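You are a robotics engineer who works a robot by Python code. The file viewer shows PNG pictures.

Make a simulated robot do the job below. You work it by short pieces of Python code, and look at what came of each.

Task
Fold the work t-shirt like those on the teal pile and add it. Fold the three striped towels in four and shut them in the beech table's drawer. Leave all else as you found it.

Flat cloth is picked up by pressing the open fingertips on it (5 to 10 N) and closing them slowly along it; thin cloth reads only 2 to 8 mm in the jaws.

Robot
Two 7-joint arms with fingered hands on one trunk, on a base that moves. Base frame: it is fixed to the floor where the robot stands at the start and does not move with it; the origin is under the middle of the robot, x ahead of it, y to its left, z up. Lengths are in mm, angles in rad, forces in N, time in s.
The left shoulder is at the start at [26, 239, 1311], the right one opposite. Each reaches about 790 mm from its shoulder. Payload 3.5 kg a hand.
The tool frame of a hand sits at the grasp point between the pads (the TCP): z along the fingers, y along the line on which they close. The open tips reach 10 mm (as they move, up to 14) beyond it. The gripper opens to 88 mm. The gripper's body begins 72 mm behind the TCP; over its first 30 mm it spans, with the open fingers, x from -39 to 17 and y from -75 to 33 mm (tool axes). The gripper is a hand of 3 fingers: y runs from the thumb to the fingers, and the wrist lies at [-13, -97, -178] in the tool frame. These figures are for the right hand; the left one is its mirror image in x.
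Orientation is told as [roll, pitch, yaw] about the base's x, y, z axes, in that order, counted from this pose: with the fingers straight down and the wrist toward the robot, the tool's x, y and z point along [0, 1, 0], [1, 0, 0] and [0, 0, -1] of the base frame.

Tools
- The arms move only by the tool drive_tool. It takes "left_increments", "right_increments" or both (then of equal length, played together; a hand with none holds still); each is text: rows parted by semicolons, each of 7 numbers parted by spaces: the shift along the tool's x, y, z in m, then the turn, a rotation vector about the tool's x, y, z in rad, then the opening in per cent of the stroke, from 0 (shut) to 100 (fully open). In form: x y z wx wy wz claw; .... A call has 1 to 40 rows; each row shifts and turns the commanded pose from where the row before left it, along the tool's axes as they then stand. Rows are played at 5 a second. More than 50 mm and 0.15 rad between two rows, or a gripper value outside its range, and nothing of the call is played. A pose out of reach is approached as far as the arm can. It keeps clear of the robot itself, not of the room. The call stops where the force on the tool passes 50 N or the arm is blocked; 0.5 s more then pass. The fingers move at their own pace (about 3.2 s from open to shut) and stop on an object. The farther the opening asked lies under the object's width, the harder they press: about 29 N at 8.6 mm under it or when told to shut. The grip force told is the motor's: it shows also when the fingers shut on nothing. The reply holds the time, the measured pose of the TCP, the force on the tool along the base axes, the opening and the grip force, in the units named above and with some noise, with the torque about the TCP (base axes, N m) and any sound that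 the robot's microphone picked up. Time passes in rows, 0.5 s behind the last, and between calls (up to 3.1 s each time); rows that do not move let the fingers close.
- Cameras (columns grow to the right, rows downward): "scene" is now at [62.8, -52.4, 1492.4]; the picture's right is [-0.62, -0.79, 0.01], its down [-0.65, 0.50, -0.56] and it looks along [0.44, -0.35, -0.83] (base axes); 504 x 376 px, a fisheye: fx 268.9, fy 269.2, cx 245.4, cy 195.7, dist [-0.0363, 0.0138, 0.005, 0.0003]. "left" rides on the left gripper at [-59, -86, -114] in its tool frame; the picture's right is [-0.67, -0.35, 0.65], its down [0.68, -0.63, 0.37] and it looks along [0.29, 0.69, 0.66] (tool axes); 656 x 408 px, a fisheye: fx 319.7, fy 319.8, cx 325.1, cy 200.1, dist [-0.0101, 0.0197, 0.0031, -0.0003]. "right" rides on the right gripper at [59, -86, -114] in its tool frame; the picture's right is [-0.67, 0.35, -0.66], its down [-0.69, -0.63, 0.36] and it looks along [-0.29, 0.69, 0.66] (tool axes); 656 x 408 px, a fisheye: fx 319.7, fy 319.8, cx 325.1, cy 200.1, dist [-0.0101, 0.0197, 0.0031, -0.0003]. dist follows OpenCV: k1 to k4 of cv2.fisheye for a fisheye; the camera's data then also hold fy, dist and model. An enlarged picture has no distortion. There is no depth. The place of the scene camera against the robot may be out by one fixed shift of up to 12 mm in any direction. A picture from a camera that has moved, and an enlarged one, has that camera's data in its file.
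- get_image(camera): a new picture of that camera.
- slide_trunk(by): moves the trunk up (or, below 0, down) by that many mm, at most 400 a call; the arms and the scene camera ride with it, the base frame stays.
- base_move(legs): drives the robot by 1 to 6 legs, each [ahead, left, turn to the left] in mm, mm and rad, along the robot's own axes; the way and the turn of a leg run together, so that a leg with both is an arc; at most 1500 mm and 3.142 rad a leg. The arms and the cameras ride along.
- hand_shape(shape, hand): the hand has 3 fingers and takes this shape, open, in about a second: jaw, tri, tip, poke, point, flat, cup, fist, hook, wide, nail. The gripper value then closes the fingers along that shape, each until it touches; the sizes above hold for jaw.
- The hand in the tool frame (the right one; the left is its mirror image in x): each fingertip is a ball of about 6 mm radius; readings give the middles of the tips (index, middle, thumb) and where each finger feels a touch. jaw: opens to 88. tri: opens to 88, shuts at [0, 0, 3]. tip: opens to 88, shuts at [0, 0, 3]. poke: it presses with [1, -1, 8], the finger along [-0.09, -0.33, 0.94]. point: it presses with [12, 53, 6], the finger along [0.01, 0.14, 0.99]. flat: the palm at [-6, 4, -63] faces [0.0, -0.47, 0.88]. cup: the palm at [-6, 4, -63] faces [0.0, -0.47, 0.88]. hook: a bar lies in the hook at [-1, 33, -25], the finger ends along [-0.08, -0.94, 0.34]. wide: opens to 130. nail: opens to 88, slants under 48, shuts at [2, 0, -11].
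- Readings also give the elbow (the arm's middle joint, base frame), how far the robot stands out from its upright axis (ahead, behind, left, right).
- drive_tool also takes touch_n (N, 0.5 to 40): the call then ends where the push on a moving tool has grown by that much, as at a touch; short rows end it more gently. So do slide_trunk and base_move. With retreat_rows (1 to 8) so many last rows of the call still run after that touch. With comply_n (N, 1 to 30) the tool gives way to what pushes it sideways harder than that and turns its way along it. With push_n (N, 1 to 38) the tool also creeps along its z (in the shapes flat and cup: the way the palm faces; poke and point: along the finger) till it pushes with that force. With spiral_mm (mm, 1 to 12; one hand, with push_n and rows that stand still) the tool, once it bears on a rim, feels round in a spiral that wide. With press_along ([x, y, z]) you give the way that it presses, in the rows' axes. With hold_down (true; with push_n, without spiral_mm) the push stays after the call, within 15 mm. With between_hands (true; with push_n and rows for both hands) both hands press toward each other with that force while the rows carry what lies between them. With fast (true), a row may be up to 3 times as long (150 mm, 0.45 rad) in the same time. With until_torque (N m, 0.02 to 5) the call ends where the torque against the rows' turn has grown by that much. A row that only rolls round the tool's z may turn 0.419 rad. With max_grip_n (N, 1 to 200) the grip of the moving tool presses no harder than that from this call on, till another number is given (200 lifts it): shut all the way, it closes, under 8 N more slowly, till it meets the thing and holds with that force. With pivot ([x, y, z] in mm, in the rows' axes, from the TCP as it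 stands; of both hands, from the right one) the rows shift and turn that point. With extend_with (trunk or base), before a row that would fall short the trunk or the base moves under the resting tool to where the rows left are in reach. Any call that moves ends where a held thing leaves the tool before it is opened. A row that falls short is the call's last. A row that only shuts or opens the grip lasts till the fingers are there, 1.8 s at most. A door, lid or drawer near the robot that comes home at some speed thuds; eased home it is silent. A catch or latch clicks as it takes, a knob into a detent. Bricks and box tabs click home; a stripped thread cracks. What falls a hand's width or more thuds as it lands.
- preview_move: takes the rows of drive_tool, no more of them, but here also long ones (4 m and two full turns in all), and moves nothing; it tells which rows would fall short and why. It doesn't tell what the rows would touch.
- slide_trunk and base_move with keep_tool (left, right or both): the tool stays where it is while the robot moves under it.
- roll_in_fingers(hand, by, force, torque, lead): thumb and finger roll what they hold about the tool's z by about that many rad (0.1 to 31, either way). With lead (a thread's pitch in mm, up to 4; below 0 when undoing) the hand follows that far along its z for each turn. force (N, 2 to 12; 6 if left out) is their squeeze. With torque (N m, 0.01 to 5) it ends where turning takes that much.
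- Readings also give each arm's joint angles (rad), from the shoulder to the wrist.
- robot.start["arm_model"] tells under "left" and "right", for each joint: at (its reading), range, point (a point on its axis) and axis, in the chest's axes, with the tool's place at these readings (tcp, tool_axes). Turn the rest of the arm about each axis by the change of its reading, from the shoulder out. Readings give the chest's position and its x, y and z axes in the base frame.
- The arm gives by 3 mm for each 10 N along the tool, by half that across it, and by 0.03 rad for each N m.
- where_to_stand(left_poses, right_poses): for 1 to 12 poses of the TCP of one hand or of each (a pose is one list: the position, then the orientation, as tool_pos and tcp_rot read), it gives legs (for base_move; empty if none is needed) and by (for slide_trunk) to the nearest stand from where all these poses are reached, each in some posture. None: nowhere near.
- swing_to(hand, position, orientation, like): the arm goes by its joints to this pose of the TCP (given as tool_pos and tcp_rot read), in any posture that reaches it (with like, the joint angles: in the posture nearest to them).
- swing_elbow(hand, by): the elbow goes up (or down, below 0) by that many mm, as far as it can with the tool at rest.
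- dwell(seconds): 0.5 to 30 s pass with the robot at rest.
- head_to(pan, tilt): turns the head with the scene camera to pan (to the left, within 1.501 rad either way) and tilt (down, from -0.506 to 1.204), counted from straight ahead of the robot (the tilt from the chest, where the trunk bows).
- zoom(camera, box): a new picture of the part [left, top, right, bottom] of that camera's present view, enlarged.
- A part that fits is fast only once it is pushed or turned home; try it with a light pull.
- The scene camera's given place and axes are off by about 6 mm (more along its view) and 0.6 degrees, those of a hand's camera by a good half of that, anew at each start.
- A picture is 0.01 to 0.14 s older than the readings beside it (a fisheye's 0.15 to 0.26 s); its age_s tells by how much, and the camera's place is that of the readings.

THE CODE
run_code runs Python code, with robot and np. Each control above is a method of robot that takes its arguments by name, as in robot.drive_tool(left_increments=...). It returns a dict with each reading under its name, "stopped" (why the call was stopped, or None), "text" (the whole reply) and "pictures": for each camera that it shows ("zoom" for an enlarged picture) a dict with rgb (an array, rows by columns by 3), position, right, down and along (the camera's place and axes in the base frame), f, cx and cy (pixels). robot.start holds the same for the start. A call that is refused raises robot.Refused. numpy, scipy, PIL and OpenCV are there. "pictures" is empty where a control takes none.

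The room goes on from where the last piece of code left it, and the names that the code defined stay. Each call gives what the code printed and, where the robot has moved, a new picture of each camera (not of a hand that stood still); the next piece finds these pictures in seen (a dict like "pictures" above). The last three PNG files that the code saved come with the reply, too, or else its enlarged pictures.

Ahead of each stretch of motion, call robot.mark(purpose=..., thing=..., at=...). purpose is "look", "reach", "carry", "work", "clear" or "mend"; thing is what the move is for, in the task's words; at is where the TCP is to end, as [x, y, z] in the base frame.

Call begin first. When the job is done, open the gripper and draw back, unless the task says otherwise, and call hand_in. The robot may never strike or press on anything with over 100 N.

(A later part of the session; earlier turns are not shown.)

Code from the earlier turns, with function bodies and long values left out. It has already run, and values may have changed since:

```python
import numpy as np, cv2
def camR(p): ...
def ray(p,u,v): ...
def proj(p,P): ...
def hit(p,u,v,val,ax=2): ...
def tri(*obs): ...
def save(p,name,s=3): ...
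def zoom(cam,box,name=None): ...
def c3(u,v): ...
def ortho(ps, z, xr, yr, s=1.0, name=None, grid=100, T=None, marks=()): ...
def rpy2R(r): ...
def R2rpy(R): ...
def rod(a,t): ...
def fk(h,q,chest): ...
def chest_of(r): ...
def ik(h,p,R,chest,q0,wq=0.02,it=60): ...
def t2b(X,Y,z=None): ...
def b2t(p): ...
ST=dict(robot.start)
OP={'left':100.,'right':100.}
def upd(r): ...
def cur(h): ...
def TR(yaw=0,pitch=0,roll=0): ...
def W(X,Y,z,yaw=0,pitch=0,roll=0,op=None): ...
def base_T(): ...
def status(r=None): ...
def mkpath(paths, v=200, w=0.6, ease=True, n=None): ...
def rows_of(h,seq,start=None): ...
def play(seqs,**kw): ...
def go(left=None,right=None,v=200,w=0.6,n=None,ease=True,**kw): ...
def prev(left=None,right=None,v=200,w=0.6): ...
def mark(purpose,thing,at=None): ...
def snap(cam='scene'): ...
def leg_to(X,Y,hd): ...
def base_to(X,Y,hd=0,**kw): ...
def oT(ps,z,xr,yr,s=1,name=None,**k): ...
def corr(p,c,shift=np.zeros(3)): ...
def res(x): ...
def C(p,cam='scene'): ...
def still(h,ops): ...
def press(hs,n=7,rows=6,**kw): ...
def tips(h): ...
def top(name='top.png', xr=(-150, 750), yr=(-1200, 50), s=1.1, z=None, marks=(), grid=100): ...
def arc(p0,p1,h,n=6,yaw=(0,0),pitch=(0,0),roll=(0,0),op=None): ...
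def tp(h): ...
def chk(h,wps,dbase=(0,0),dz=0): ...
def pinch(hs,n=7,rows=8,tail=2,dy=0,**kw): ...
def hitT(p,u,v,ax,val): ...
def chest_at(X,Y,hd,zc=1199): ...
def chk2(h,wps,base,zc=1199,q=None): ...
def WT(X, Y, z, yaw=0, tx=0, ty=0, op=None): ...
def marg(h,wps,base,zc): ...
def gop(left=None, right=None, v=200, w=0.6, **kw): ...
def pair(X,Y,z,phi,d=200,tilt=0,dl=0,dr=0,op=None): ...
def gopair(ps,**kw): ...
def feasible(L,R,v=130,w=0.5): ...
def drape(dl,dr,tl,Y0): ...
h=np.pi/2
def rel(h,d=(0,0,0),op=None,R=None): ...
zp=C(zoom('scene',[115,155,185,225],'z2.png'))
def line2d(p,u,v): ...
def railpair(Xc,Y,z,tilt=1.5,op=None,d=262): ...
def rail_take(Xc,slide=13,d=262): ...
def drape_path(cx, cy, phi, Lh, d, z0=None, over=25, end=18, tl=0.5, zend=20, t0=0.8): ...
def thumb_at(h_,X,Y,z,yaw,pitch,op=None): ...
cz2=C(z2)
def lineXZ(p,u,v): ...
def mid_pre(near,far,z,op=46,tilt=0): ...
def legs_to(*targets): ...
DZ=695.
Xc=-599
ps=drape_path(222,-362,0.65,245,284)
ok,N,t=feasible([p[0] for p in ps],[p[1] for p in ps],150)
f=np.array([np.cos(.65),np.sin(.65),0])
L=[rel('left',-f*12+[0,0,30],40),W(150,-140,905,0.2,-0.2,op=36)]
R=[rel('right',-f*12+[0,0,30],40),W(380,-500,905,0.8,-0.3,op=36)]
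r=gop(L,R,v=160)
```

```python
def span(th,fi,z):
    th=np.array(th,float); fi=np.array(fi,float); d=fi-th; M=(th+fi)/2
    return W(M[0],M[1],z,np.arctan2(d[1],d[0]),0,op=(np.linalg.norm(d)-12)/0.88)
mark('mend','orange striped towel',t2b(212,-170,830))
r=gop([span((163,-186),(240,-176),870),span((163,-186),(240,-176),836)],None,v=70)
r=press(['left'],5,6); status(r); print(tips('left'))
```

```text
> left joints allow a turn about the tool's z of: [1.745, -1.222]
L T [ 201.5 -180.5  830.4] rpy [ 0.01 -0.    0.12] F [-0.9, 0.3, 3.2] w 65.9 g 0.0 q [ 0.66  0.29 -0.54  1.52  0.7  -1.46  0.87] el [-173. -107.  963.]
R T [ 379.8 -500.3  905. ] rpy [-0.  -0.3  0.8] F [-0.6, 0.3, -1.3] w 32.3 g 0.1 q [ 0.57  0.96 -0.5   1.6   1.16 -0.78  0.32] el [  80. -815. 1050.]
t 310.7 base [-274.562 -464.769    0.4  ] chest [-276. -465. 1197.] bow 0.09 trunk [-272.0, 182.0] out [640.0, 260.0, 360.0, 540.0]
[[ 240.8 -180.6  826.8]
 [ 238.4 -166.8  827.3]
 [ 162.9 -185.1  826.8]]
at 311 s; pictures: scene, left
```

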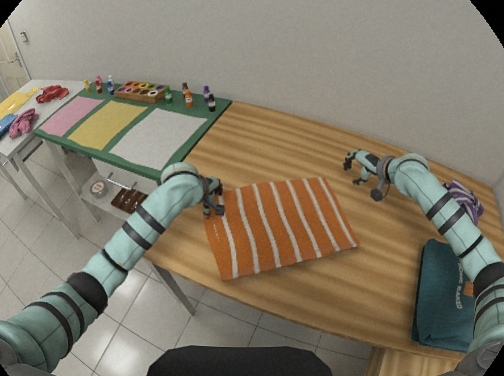

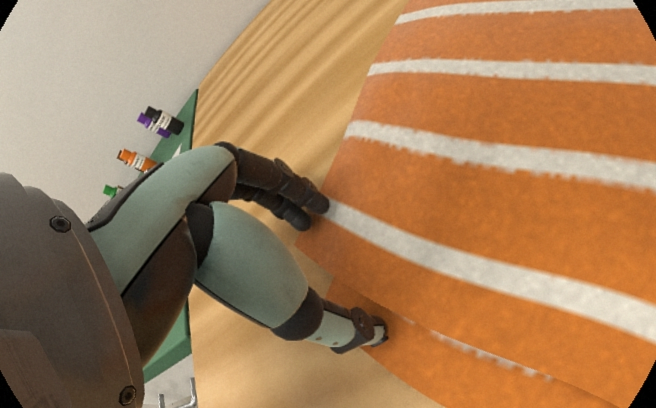

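```python
z=tp('left')[2]
r=go([span((189,-169),(237,-168),z)],None,n=8,ease=False,push_n=5); status(r); print(tips('left'))
mark('clear','orange striped towel',t2b(200,-150,910))
r=gop([rel('left',(0,0,25)),W(180,-130,925,-0.1,0,op=50)],[rel('right',(-5,0,5)),W(260,-560,945,0.3,-0.1,op=50)],v=130); status(r)
_=top(xr=(-50,500),yr=(-750,-50),s=1.6,grid=50)
```

```text
> left joints allow a turn about the tool's z of: [1.396, -1.92]
L T [ 214.1 -169.3  829. ] rpy [-0.   -0.    0.02] F [-1.5, -0.2, 1.0] w 26.5 g 6.0 q [ 0.71  0.33 -0.54  1.44  0.79 -1.36  0.71] el [-165.  -96.  974.]
R T [ 380.4 -500.1  904.7] rpy [-0.  -0.3  0.8] F [-0.6, -0.1, -0.8] w 32.3 g 0.1 q [ 0.57  0.96 -0.5   1.6   1.16 -0.78  0.32] el [  80. -815. 1050.]
t 312.8 base [-274.562 -464.769    0.4  ] chest [-275. -465. 1197.] bow 0.09 trunk [-272.0, 182.0] out [640.0, 260.0, 370.0, 540.0]
[[ 227.3 -173.7  827.1]
 [ 233.1 -159.8  827.6]
 [ 207.1 -170.6  831.1]]
  > left joints allow a turn about the tool's z of: [1.92, -1.92]
  > right joints allow a turn about the tool's z of: [0.698, -5.236]
L T [ 179.1 -128.5  924.8] rpy [-0.   0.  -0.1] F [0.3, -0.4, -1.5] w 42.8 g 0.0 q [ 0.73  0.5  -0.4   1.7   1.15 -1.66  0.68] el [-179.  -48.  999.]
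R T [ 259.8 -559.9  945.8] rpy [-0.01 -0.1   0.3 ] F [0.9, -0.3, -0.9] w 43.1 g 0.1 q [ 0.37  1.09 -0.35  2.23  1.05 -1.64  1.45] el [  43. -865. 1061.]
t 314.9 base [-274.537 -464.866    0.4  ] chest [-276. -464. 1197.] bow 0.09 trunk [-272.0, 182.0] out [610.0, 260.0, 420.0, 570.0]
at 315 s; pictures: scene, right, left, top.png
```

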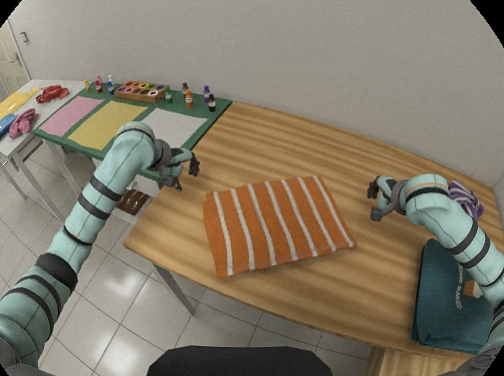

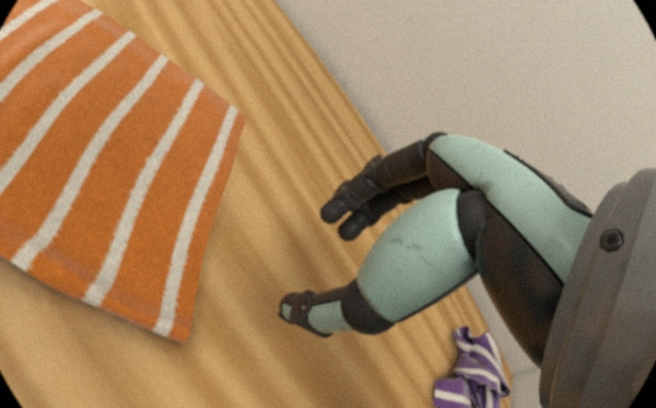

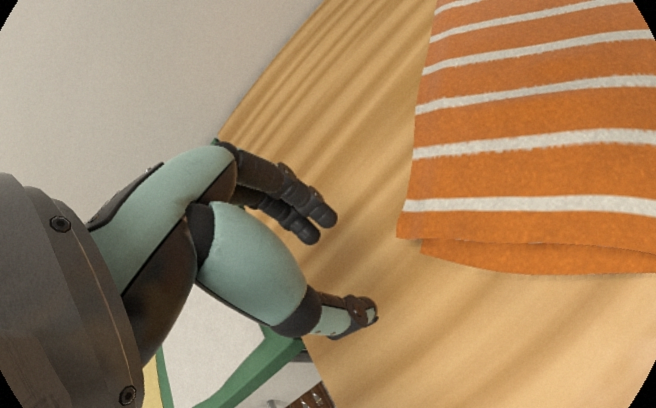

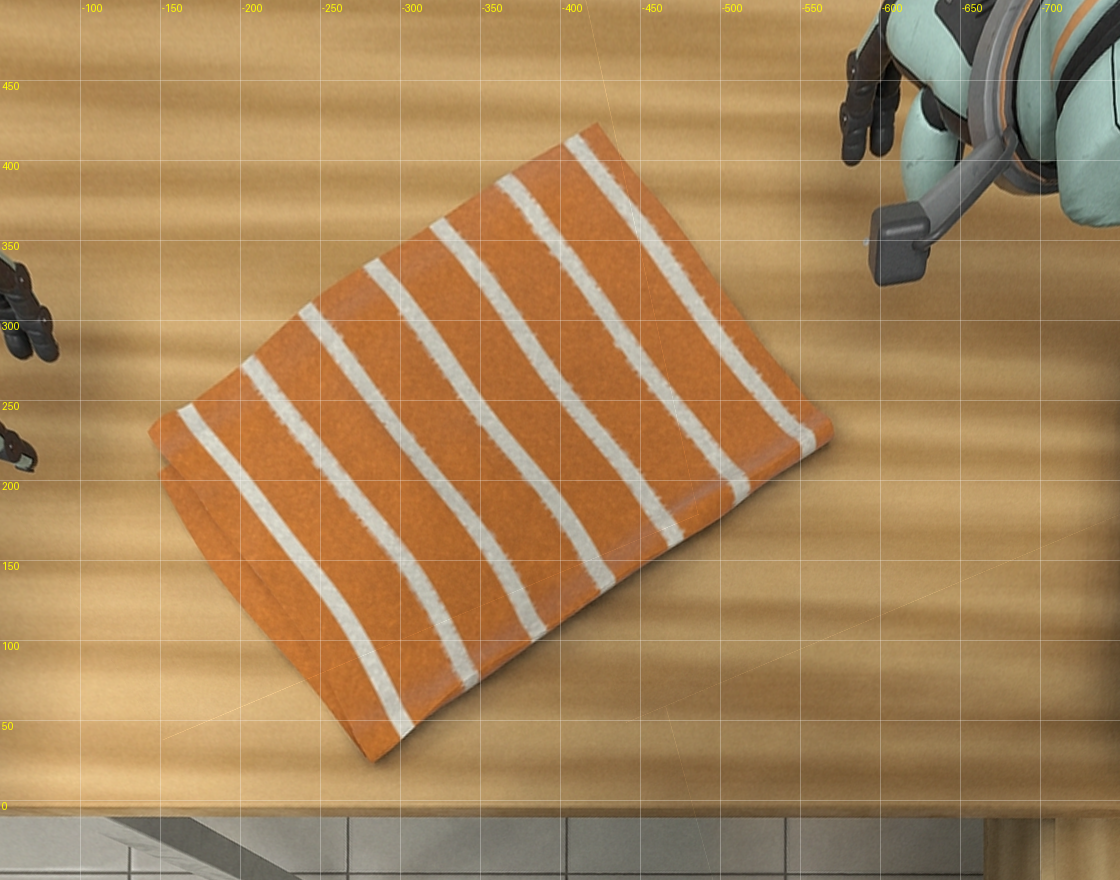

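```python
g=((147,-412),(302,-298))
mark('reach','orange striped towel',t2b(147,-412,832))
r=base_to(-258,-126,-0.66); status(r)
a=mid_pre(*g,890,52); b=mid_pre(*g,850,50)
r=gop([rel('left',(20,25,-5),50),a[0],b[0]],[W(60,-520,935,-0.85,0,op=52),a[1],b[1]],v=190); status(r); print(tips('left'),tips('right'))
_=top(xr=(-50,500),yr=(-700,-100),s=1.6,grid=50,marks=g)
```

```text
STOPPED: stopped in leg 1: the robot was blocked (the scanner: something stands in the base's way); the commanded pose is now the measured one
  > stops so far: 1
  > stopped in leg 1: the robot was blocked (the scanner: something stands in the base's way); the commanded pose is now the measured one
L T [ 258.2 -326.9  924.4] rpy [ 0.    0.   -1.12] F [0.6, 0.1, 0.1] w 43.0 g 0.1 q [ 0.73  0.5  -0.4   1.7   1.15 -1.66  0.68] el [139.  20. 999.]
R T [ -65.9 -621.4  945.2] rpy [-0.01 -0.1  -0.71] F [-2.9, -0.9, -3.2] w 43.3 g 0.1 q [ 0.37  1.09 -0.35  2.23  1.05 -1.64  1.45] el [-440. -598. 1061.]
t 322.2 base [-265.038 -114.131   -0.616] chest [-266. -116. 1197.] bow 0.09 trunk [-272.0, 182.0] out [610.0, 250.0, 420.0, 570.0]
  > left joints allow a turn about the tool's z of: [1.571, -1.222]
  > right joints allow a turn about the tool's z of: [0.873, -2.793]
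  > stops so far: 1
L T [ 302.3 -297.6  851.4] rpy [-0.01 -0.   -0.93] F [-0.5, 0.1, 0.4] w 44.4 g 0.0 q [ 0.63  0.49 -0.39  1.55  0.94 -1.42  0.63] el [122.  40. 979.]
R T [ 146.2 -412.3  850.1] rpy [-0.    0.   -0.93] F [-0.7, 0.4, -1.7] w 44.0 g 0.1 q [ 0.9   0.22 -0.94  1.51  0.83 -2.05  2.1 ] el [-176. -475. 1002.]
t 325.5 base [-265.038 -114.131   -0.616] chest [-265. -115. 1197.] bow 0.09 trunk [-272.0, 182.0] out [630.0, 250.0, 430.0, 310.0]
[[ 314.8 -322.9  847.6]
 [ 326.  -314.7  846.5]
 [ 285.7 -273.7  848.8]] [[ 166.6 -431.2  847.3]
 [ 155.  -440.4  846.9]
 [ 128.6 -388.7  848.2]]
at 326 s; pictures: scene, right, left, top.png
```

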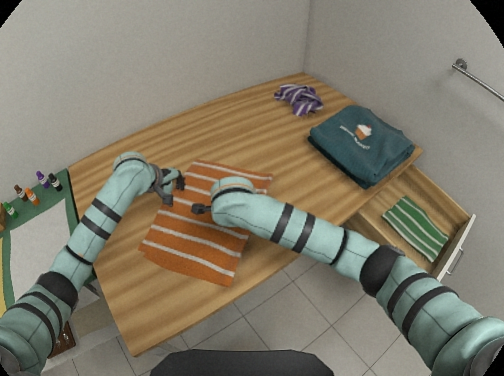

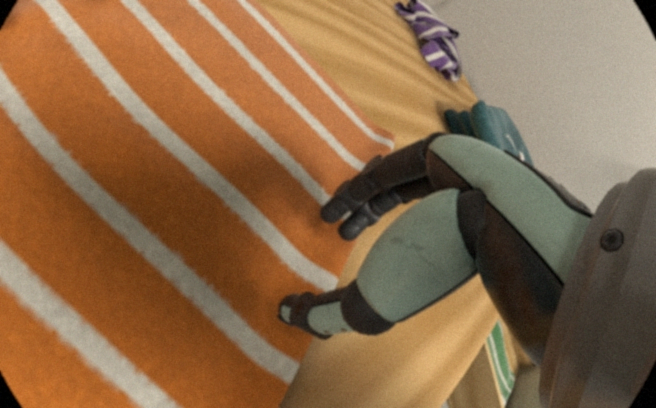

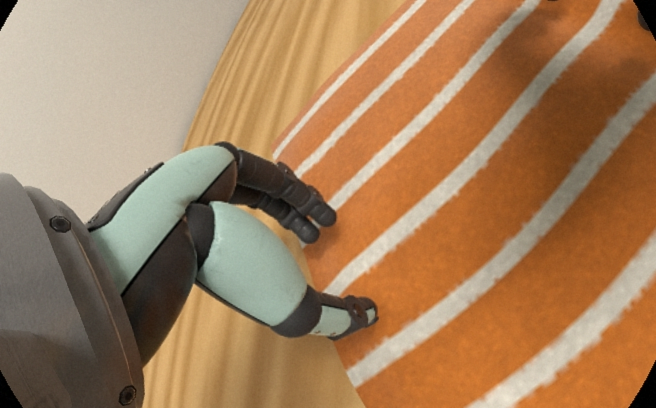

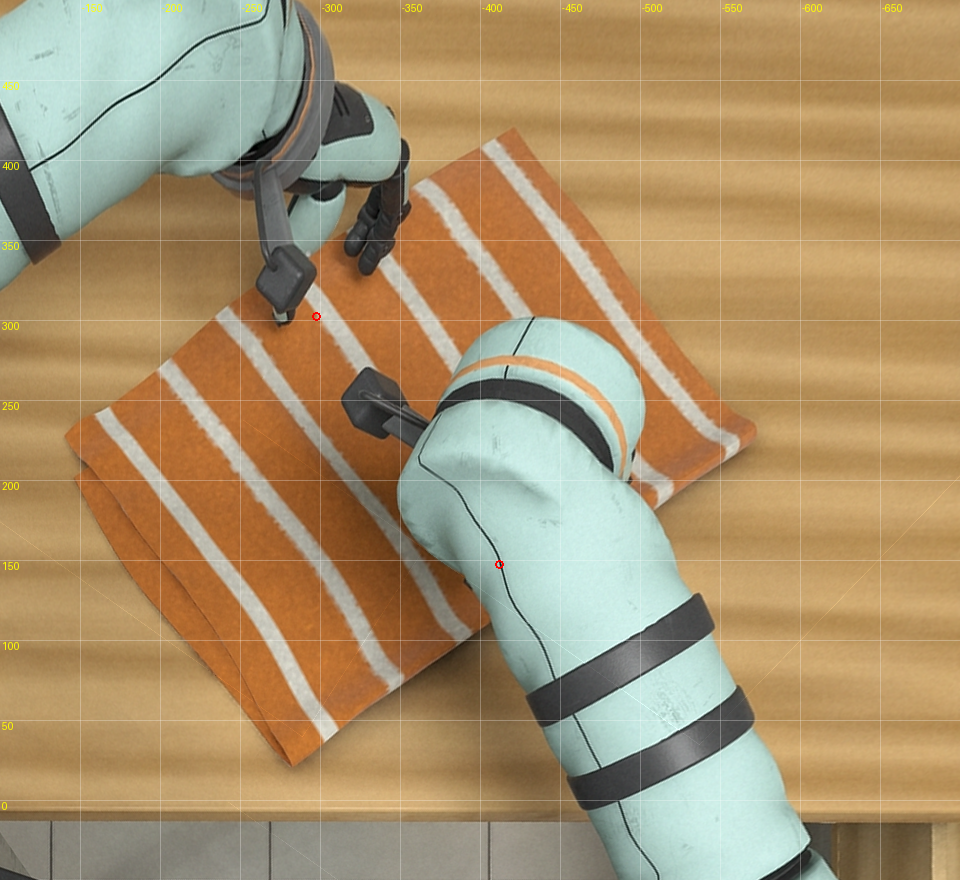

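```python
r=gopair([mid_pre(*g,837,50)],v=60)
r=press(['left','right'],7,8); status(r)
r=pinch(['left','right'],7,10,2,max_grip_n=18); status(r)
if min(ST['left_gripper_width'],ST['right_gripper_width'])>2:
    mark('work','orange striped towel',t2b(135,-440,1020))
    r=gopair([pair(224,-355,880,-0.935,192,0.05),pair(218,-364,950,-0.935,194,0.2),pair(195,-385,1025,-0.88,194,0.4)],v=130); status(r)
    zoom('right',[0,0,400,408],'z1.png'); zoom('left',[280,0,656,408],'z2.png')
    if min(ST['left_gripper_width'],ST['right_gripper_width'])>2:
        mark('carry','orange striped towel',t2b(-265,-860,730))
        r=upd(robot.base_move(legs=legs_to((-275,-200,-1.5),(-250,-432,-h)))); status(r)
```

```text
> left joints allow a turn about the tool's z of: [1.571, -1.222]
  > right joints allow a turn about the tool's z of: [1.047, -2.618]
  > stops so far: 1
L T [ 301.4 -297.4  830.9] rpy [ 0.    0.   -0.94] F [1.4, -0.4, 6.5] w 44.1 g 0.0 q [ 0.61  0.48 -0.41  1.5   0.89 -1.35  0.6 ] el [117.  39. 975.]
R T [ 146.8 -412.1  830.9] rpy [-0.   -0.   -0.94] F [-2.3, 0.4, 7.0] w 44.1 g 0.1 q [ 0.9   0.21 -0.98  1.45  0.78 -1.96  2.08] el [-177. -473.  999.]
t 328.6 base [-265.038 -114.131   -0.616] chest [-267. -114. 1197.] bow 0.09 trunk [-272.0, 182.0] out [630.0, 250.0, 420.0, 310.0]
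  > left joints allow a turn about the tool's z of: [1.571, -1.222]
  > right joints allow a turn about the tool's z of: [1.047, -2.618]
  > stops so far: 1
L T [ 301.3 -297.3  830.9] rpy [ 0.   -0.   -0.94] F [0.0, 1.0, 7.7] w 6.2 g 18.1 q [ 0.62  0.48 -0.42  1.5   0.89 -1.35  0.59] el [117.  39. 975.]
R T [ 147.3 -410.7  830.5] rpy [ 0.   -0.   -0.93] F [-2.4, 1.9, 8.1] w 7.7 g 17.9 q [ 0.9   0.21 -0.98  1.45  0.77 -1.96  2.07] el [-177. -472.  999.]
t 334.1 base [-265.038 -114.131   -0.616] chest [-267. -113. 1197.] bow 0.09 trunk [-272.0, 182.0] out [610.0, 250.0, 420.0, 310.0]
  > left joints allow a turn about the tool's z of: [4.887, -1.222]
  > right joints allow a turn about the tool's z of: [0.698, -5.934]
  > stops so far: 1
L T [ 269.8 -324.  1020.7] rpy [ 0.   -0.4  -0.88] F [0.3, 0.2, -2.0] w 3.1 g 18.0 q [ 0.65  0.49 -0.3   2.02  0.8  -1.57  0.9 ] el [126.  37. 983.]
R T [ 120.9 -448.2 1020.7] rpy [ 0.   -0.39 -0.88] F [-1.1, -1.5, -3.8] w 7.7 g 17.5 q [ 0.92  0.29 -0.79  1.98  0.81 -2.51  2.12] el [-182. -499. 1014.]
t 337.0 base [-265.038 -114.131   -0.616] chest [-265. -115. 1197.] bow 0.09 trunk [-272.0, 182.0] out [590.0, 250.0, 420.0, 340.0]
  > stops so far: 1
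L T [-118.  -996.  1020.5] rpy [-0.   -0.4  -1.84] F [-2.1, 1.4, -0.7] w 2.9 g 17.8 q [ 0.64  0.49 -0.3   2.02  0.8  -1.57  0.91] el [  96. -672.  983.]
R T [-303.6 -944.7 1020.8] rpy [ 0.   -0.39 -1.84] F [2.1, -0.9, -2.5] w 6.4 g 18.1 q [ 0.92  0.29 -0.78  1.98  0.81 -2.52  2.12] el [-519. -725. 1013.]
t 342.0 base [-249.729 -438.009   -1.58 ] chest [-251. -439. 1197.] bow 0.09 trunk [-273.0, 182.0] out [590.0, 240.0, 420.0, 330.0]
at 342 s; pictures: scene, right, left, z1.png, z2.png
```

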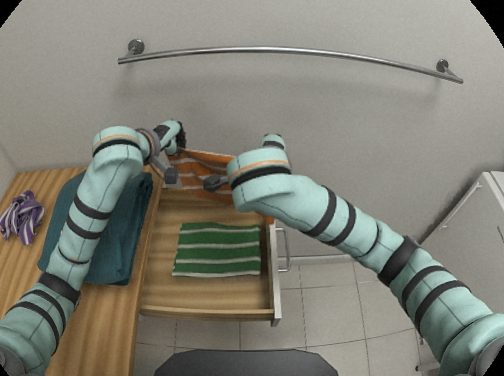

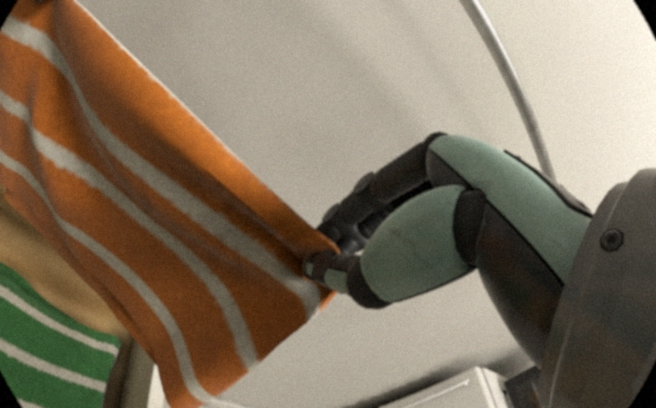

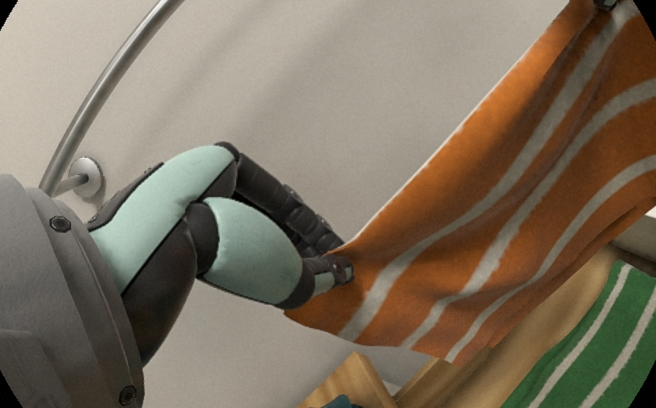

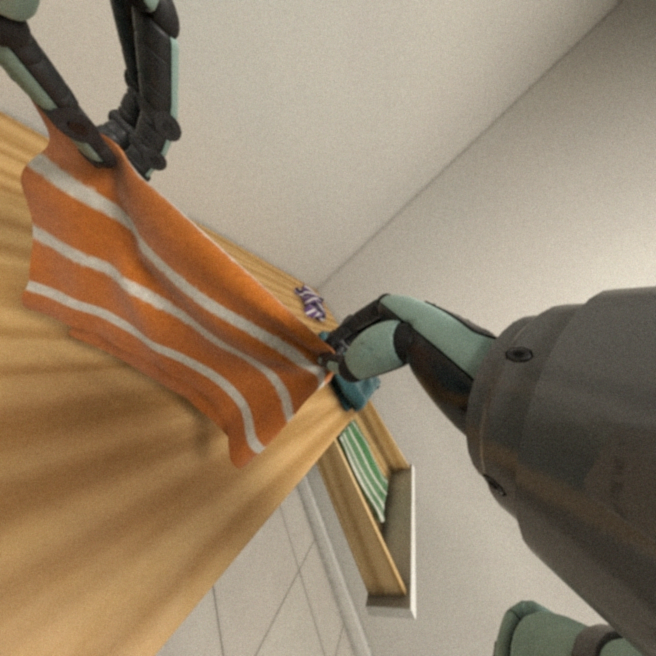

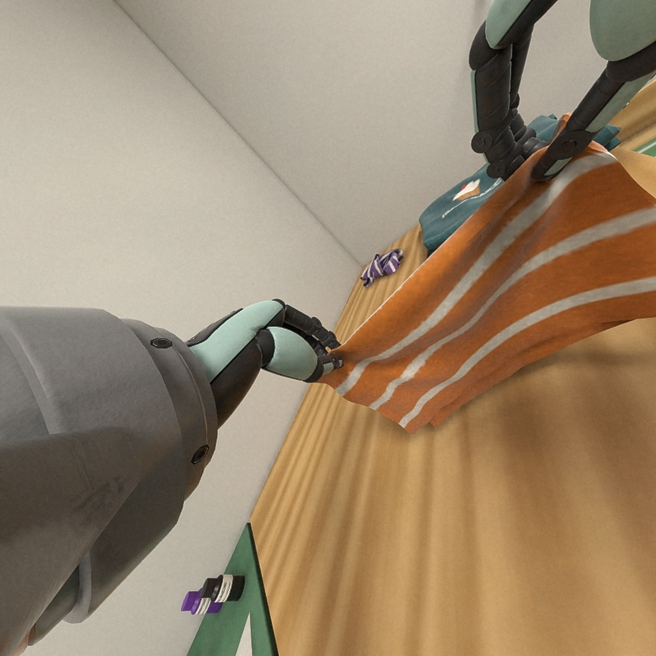

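```python
zoom('scene',[150,125,290,235],'z1.png'); zoom('left',[270,150,656,408],'z2.png'); zoom('right',[0,0,340,408],'z3.png');
```

```text
at 346 s; pictures: z1.png, z2.png, z3.png
```

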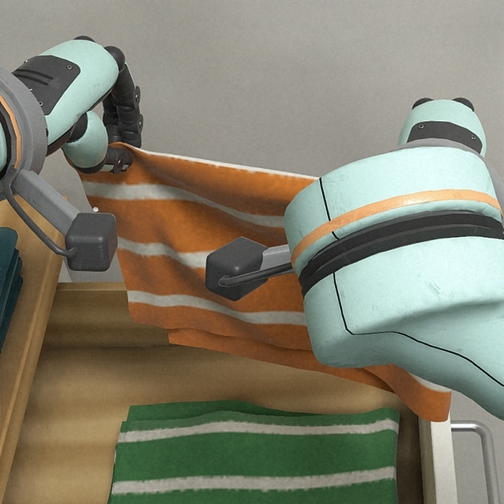

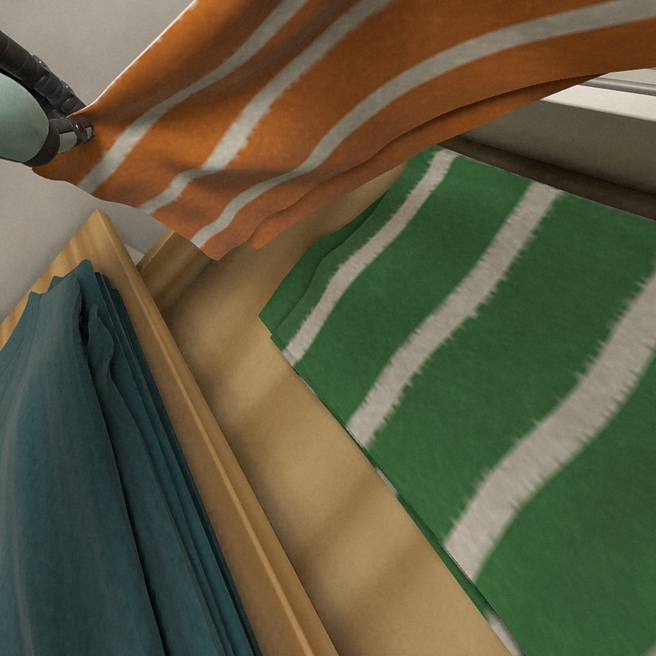

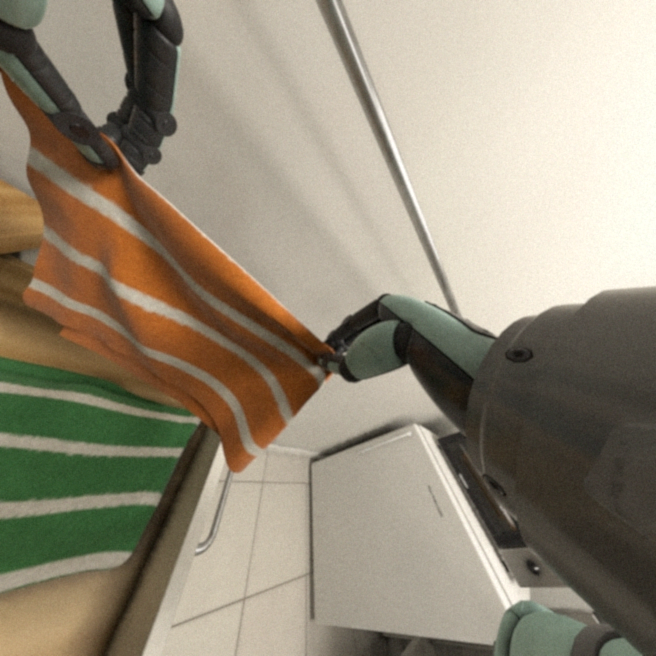

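```python
ps=drape_path(-166,-928,-h,174,190,z0=DZ+10,over=22,end=20,tl=0.25,zend=26,t0=0.4)
ps=[pair(-168,-1045,960,-h,190,0.4)]+ps
r=gopair(ps,v=125); status(r)
_=top(xr=(-400,100),yr=(-1180,-650),s=1.8,z=DZ+15,grid=50)
```

```text
> left joints allow a turn about the tool's z of: [5.411, -0.873]
  > right joints allow a turn about the tool's z of: [0.873, -3.665]
  > stops so far: 1
L T [ -70.9 -860.5  731.6] rpy [ 0.   -0.25 -1.57] F [-0.1, -1.4, 0.5] w 2.9 g 17.6 q [ 0.01  0.41 -0.52  1.85 -0.04 -1.01  1.1 ] el [  94. -480.  911.]
R T [-260.6 -861.2  730.8] rpy [-0.   -0.25 -1.57] F [-0.4, 0.0, -1.3] w 6.4 g 18.3 q [ 0.68  0.33 -1.36  1.6   0.19 -1.59  2.08] el [-544. -659.  955.]
t 350.3 base [-249.754 -437.912   -1.58 ] chest [-251. -437. 1197.] bow 0.09 trunk [-273.0, 182.0] out [460.0, 240.0, 420.0, 350.0]
at 350 s; pictures: scene, right, left, top.png
```

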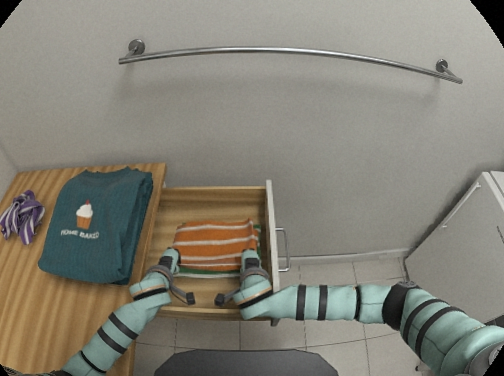

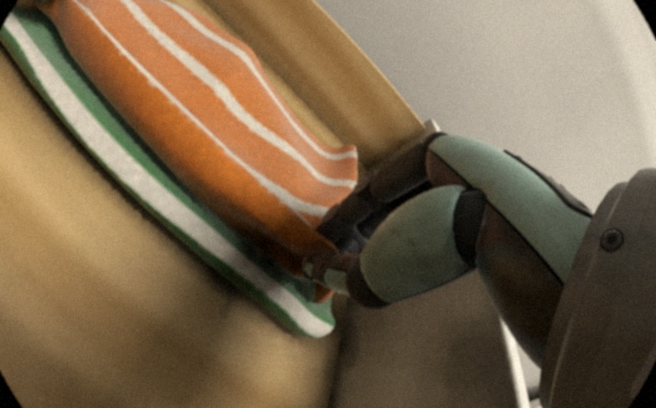

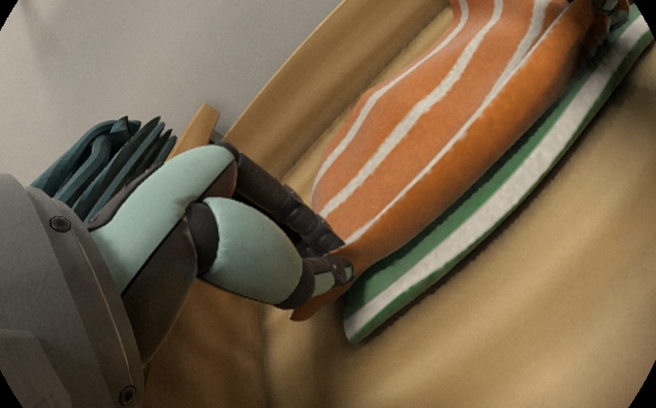

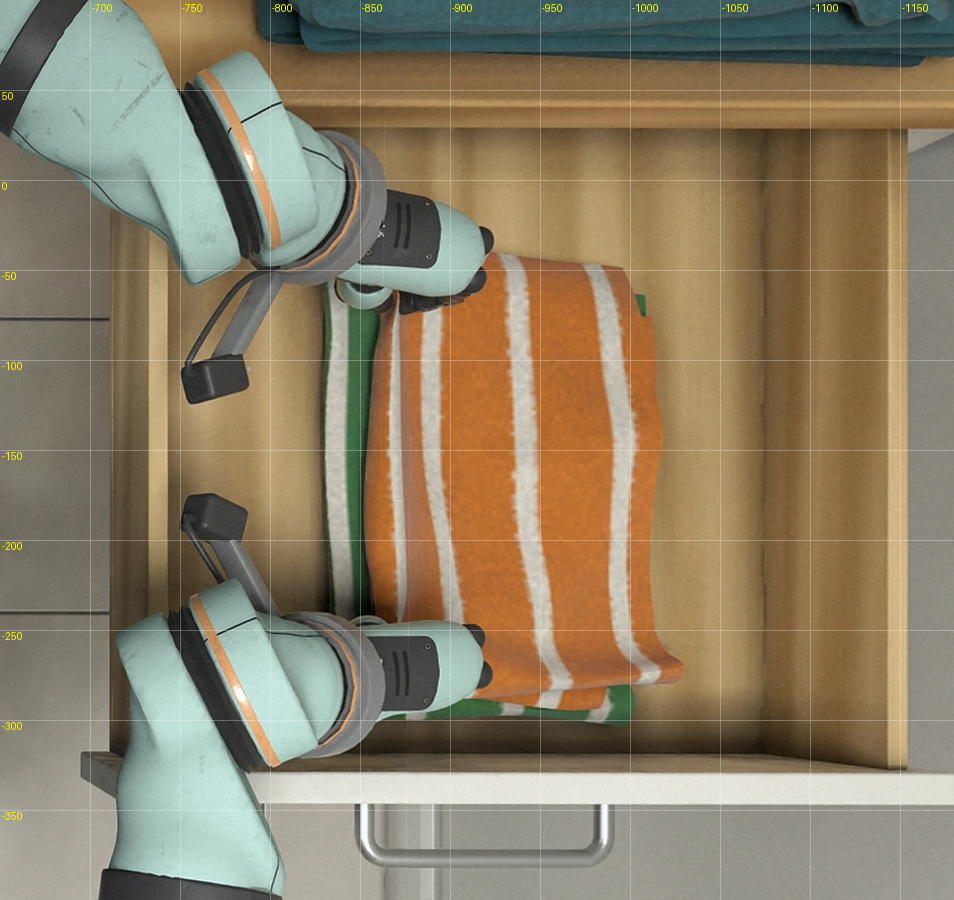

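```python
mark('clear','orange striped towel',t2b(-270,-860,930))
r=go([rel('left',(-3,12,0),32)],[rel('right',(-3,12,0),32)],n=6)
r=gopair([pair(-168,-848,770,-h,195,0.25,op=40),pair(-185,-865,880,-h,230,0.3,op=46),pair(-215,-865,960,-h,330,0.2,op=46)],v=230); status(r)
_=top('z1.png',xr=(-400,100),yr=(-1180,-650),s=1.8,z=DZ+15,grid=50)
zoom('scene',[0,175,70,260],'z2.png');
```

```text
> left joints allow a turn about the tool's z of: [5.411, -0.873]
  > right joints allow a turn about the tool's z of: [0.873, -5.585]
  > stops so far: 1
L T [ -49.6 -864.4  959.4] rpy [-0.   -0.2  -1.57] F [-1.4, 0.3, -1.3] w 39.3 g 0.1 q [ 0.24  0.29 -0.15  2.41  0.76 -2.07  1.06] el [  64. -556.  912.]
R T [-381.2 -865.4  960.2] rpy [ 0.01 -0.2  -1.57] F [-1.4, 2.9, -2.5] w 38.8 g 0.0 q [ 0.66  0.71 -0.75  2.36  0.93 -2.13  1.86] el [-652. -658. 1009.]
t 353.9 base [-249.754 -437.912   -1.58 ] chest [-252. -437. 1197.] bow 0.09 trunk [-273.0, 182.0] out [480.0, 240.0, 380.0, 470.0]
at 354 s; pictures: scene, right, left, z1.png, z2.png
```

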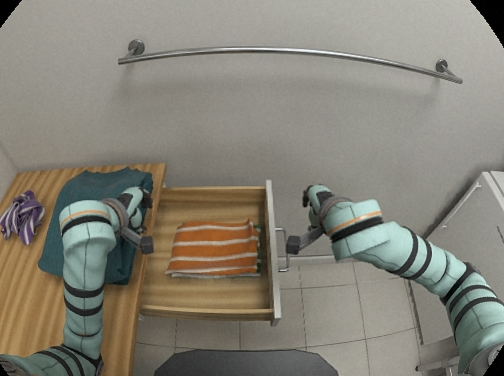

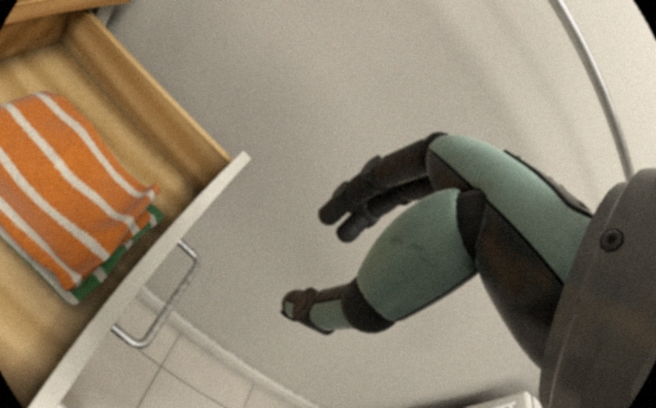

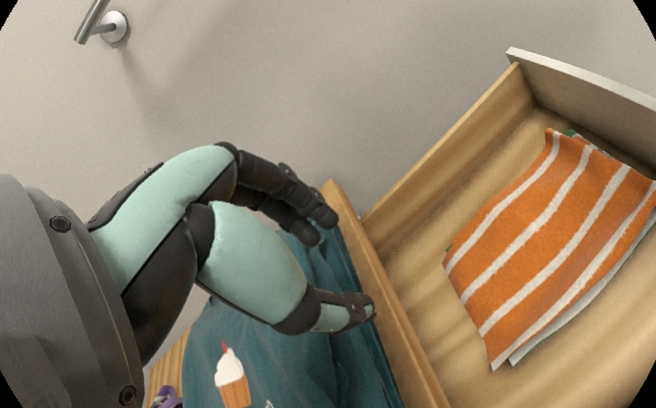

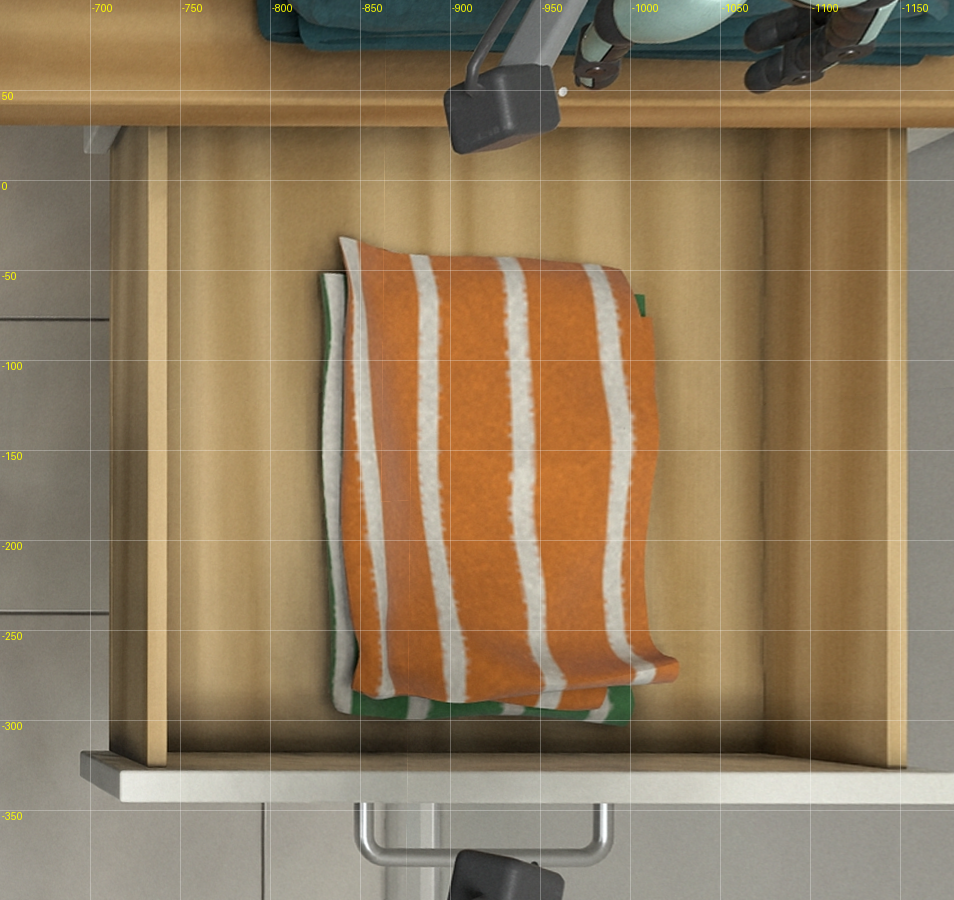

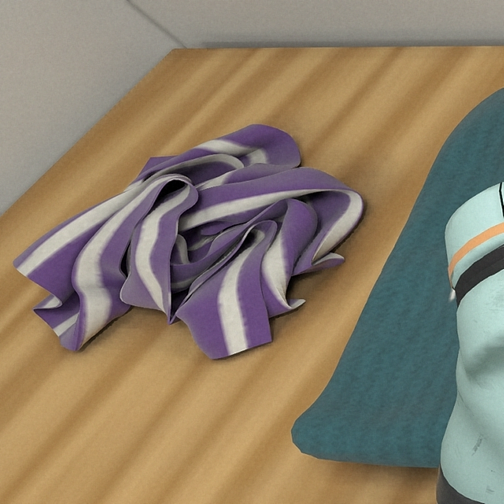

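```python
zq=C(zoom('scene',[0,175,70,260]))
for nm,ob in dict(A=[(zq,271,342),(zp,249,425),(cz2,137,125)],A2=[(zq,213,359),(zp,190,413),(cz2,125,115)],s1=[(zq,238,352),(zp,216,419)],v=[(zq,170,323),(zp,181,339)],b1=[(zq,33,309),(zp,93,233)],b2=[(zq,14,264),(zp,108,175)],b3=[(zq,76,351),(zp,97,307)],c=[(zq,148,158),(zp,281,92)],e1=[(zq,305,301),(zp,304,392)],e2=[(zq,344,259),(zp,369,358)]).items():
    X,e=tri(*ob); print(nm,b2t(X).round(),e,'on table:',hitT(*ob[0],2,824).round())
oT([zq],830,(350,700),(-1120,-780),3,'z1.png',grid=50); oT([zp],830,(350,700),(-1120,-780),3,'z2.png',grid=50);
```

```text
A [ 394. -852.  830.] [6.3, 2.8, 8.9] on table: [ 398. -848.  824.]
A2 [ 438. -840.  815.] [3.9, 3.3, 5.9] on table: [ 432. -835.  824.]
s1 [ 414. -840.  825.] [1.5, 1.5] on table: [ 417. -840.  824.]
v [ 464. -857.  839.] [0.7, 0.7] on table: [ 484. -864.  824.]
b1 [ 576. -870.  837.] [0.6, 0.6] on table: [ 597. -877.  824.]
b2 [ 584. -894.  862.] [0.6, 0.6] on table: [ 644. -917.  824.]
b3 [ 539. -844.  822.] [0.9, 0.9] on table: [ 537. -842.  824.]
c [  620. -1025.   821.] [1.3, 1.3] on table: [  617. -1022.   824.]
e1 [ 400. -885.  818.] [0.9, 0.9] on table: [ 394. -881.  824.]
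e2 [ 397. -925.  814.] [1.0, 1.0] on table: [ 386. -918.  824.]
at 354 s; pictures: z1.png, z2.png
```

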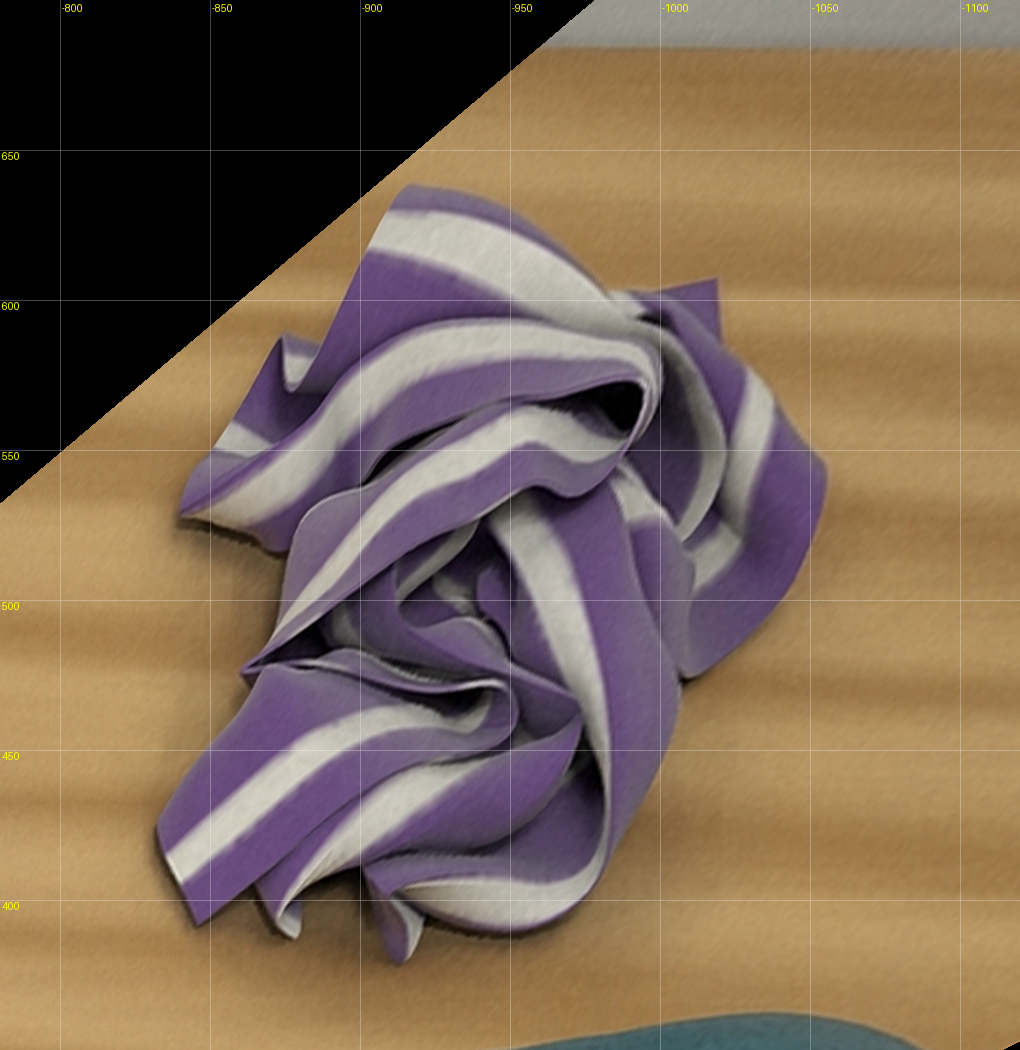

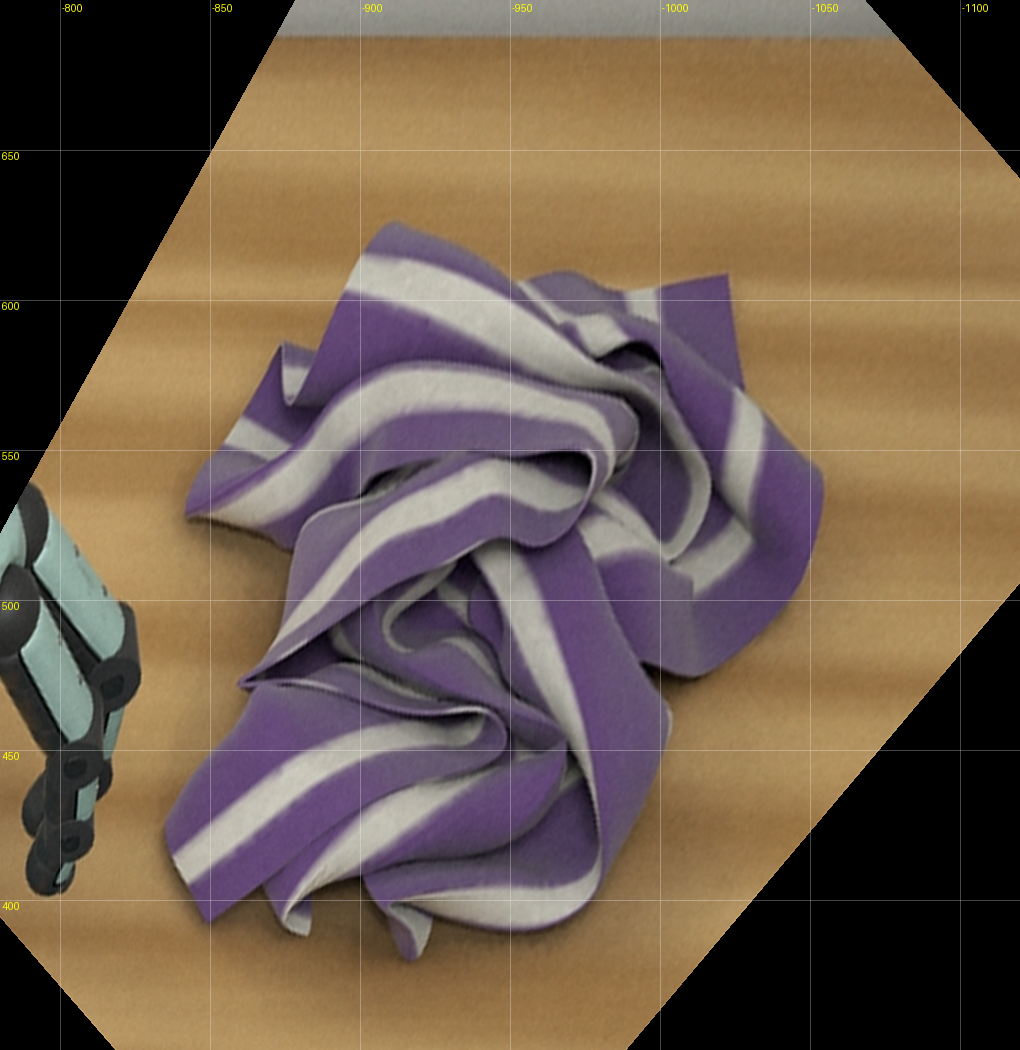

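```python
mark('reach','purple striped towel',t2b(415,-845,845))
r=base_to(-225,-455,0.0); status(r)
def thumb_at(h_,X,Y,z,yaw,pitch,op=None):
    R=TR(yaw,pitch); o=OP[h_] if op is None else op
    return (t2b(X,Y,z)-R@np.array([0,-(o*0.44+6.5),2.5]),R,op)
R=[W(330,-760,965,-0.3,-0.3,op=42),thumb_at('right',404,-846,875,-0.5,-0.45,42)]
print(feasible(None,R+[thumb_at('right',404,-846,829,-0.5,-0.45,42)],170))
r=gop(None,R,v=170); status(r); print(tips('right'))
```

```text
> stops so far: 1
L T [ 194.6 -243.   959.9] rpy [-0.   -0.2   0.02] F [1.8, 1.7, -1.7] w 39.3 g 0.0 q [ 0.24  0.29 -0.15  2.41  0.76 -2.07  1.06] el [-116. -136.  912.]
R T [ 203.4 -574.1  960.2] rpy [ 0.01 -0.2   0.03] F [-0.5, -2.3, -2.1] w 38.8 g 0.1 q [ 0.66  0.7  -0.75  2.36  0.93 -2.13  1.86] el [   4. -849. 1009.]
t 358.2 base [-227.717 -454.575    0.018] chest [-228. -455. 1197.] bow 0.09 trunk [-273.0, 182.0] out [480.0, 250.0, 380.0, 470.0]
(True, 14, 'every row is in reach')
  > right joints allow a turn about the tool's z of: [1.571, -0.873]
  > stops so far: 1
L T [ 195.  -243.6  959.8] rpy [-0.   -0.2   0.02] F [0.7, 1.1, -0.7] w 39.3 g 0.0 q [ 0.24  0.29 -0.16  2.41  0.76 -2.06  1.06] el [-117. -136.  913.]
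R T [ 423.1 -855.2  888.4] rpy [ 0.   -0.45 -0.5 ] F [-0.3, -4.0, -2.8] w 37.0 g 0.0 q [ 0.69  0.86 -0.64  1.36  0.3  -1.14  1.63] el [   2. -884. 1045.]
t 362.0 base [-227.717 -454.575    0.018] chest [-228. -456. 1198.] bow 0.09 trunk [-273.0, 182.0] out [680.0, 250.0, 380.0, 510.0]
[[ 445.7 -862.   894.9]
 [ 439.8 -874.7  895.6]
 [ 404.  -845.4  874.4]]
at 362 s; pictures: scene, right, left
```

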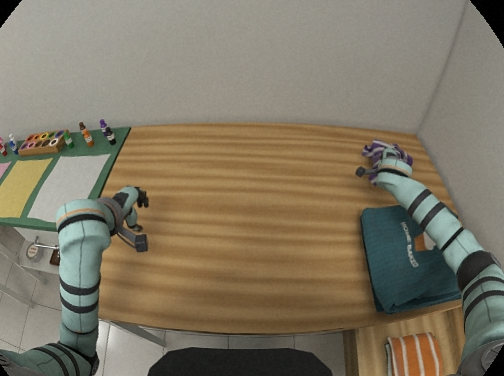

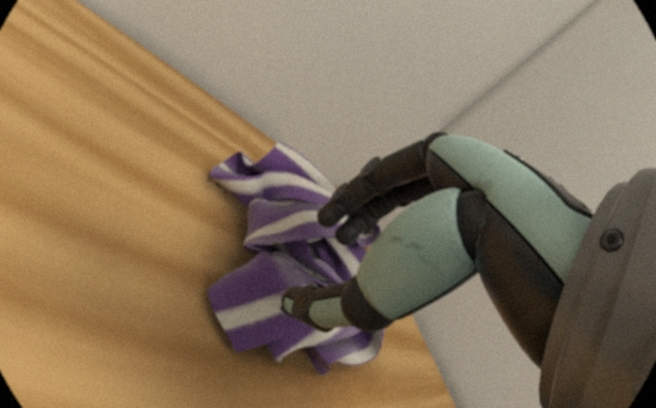

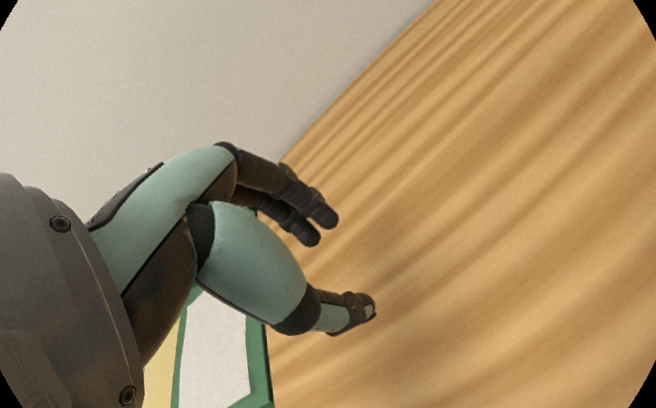

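```python
zr=C(zoom('right',[190,230,360,400],'z1.png'),'right'); Rr=C(seen['right'],'right')
X,e=tri((Rr,234,351),(zq,271,342),(zp,249,425)); print('A',b2t(X),e)
X,e=tri((Rr,207,293),(zq,213,359),(zp,190,413)); print('A2',b2t(X),e)
X,e=tri((Rr,279,362),(zq,305,301),(zp,304,392)); print('e1',b2t(X),e)
```

```text
A [ 400.228 -850.644  822.226] [1.8, 2.0, 1.5]
A2 [ 429.671 -834.739  825.675] [2.6, 0.8, 2.4]
e1 [ 396.382 -883.885  822.381] [1.5, 1.4, 1.0]
at 362 s; pictures: z1.png
```

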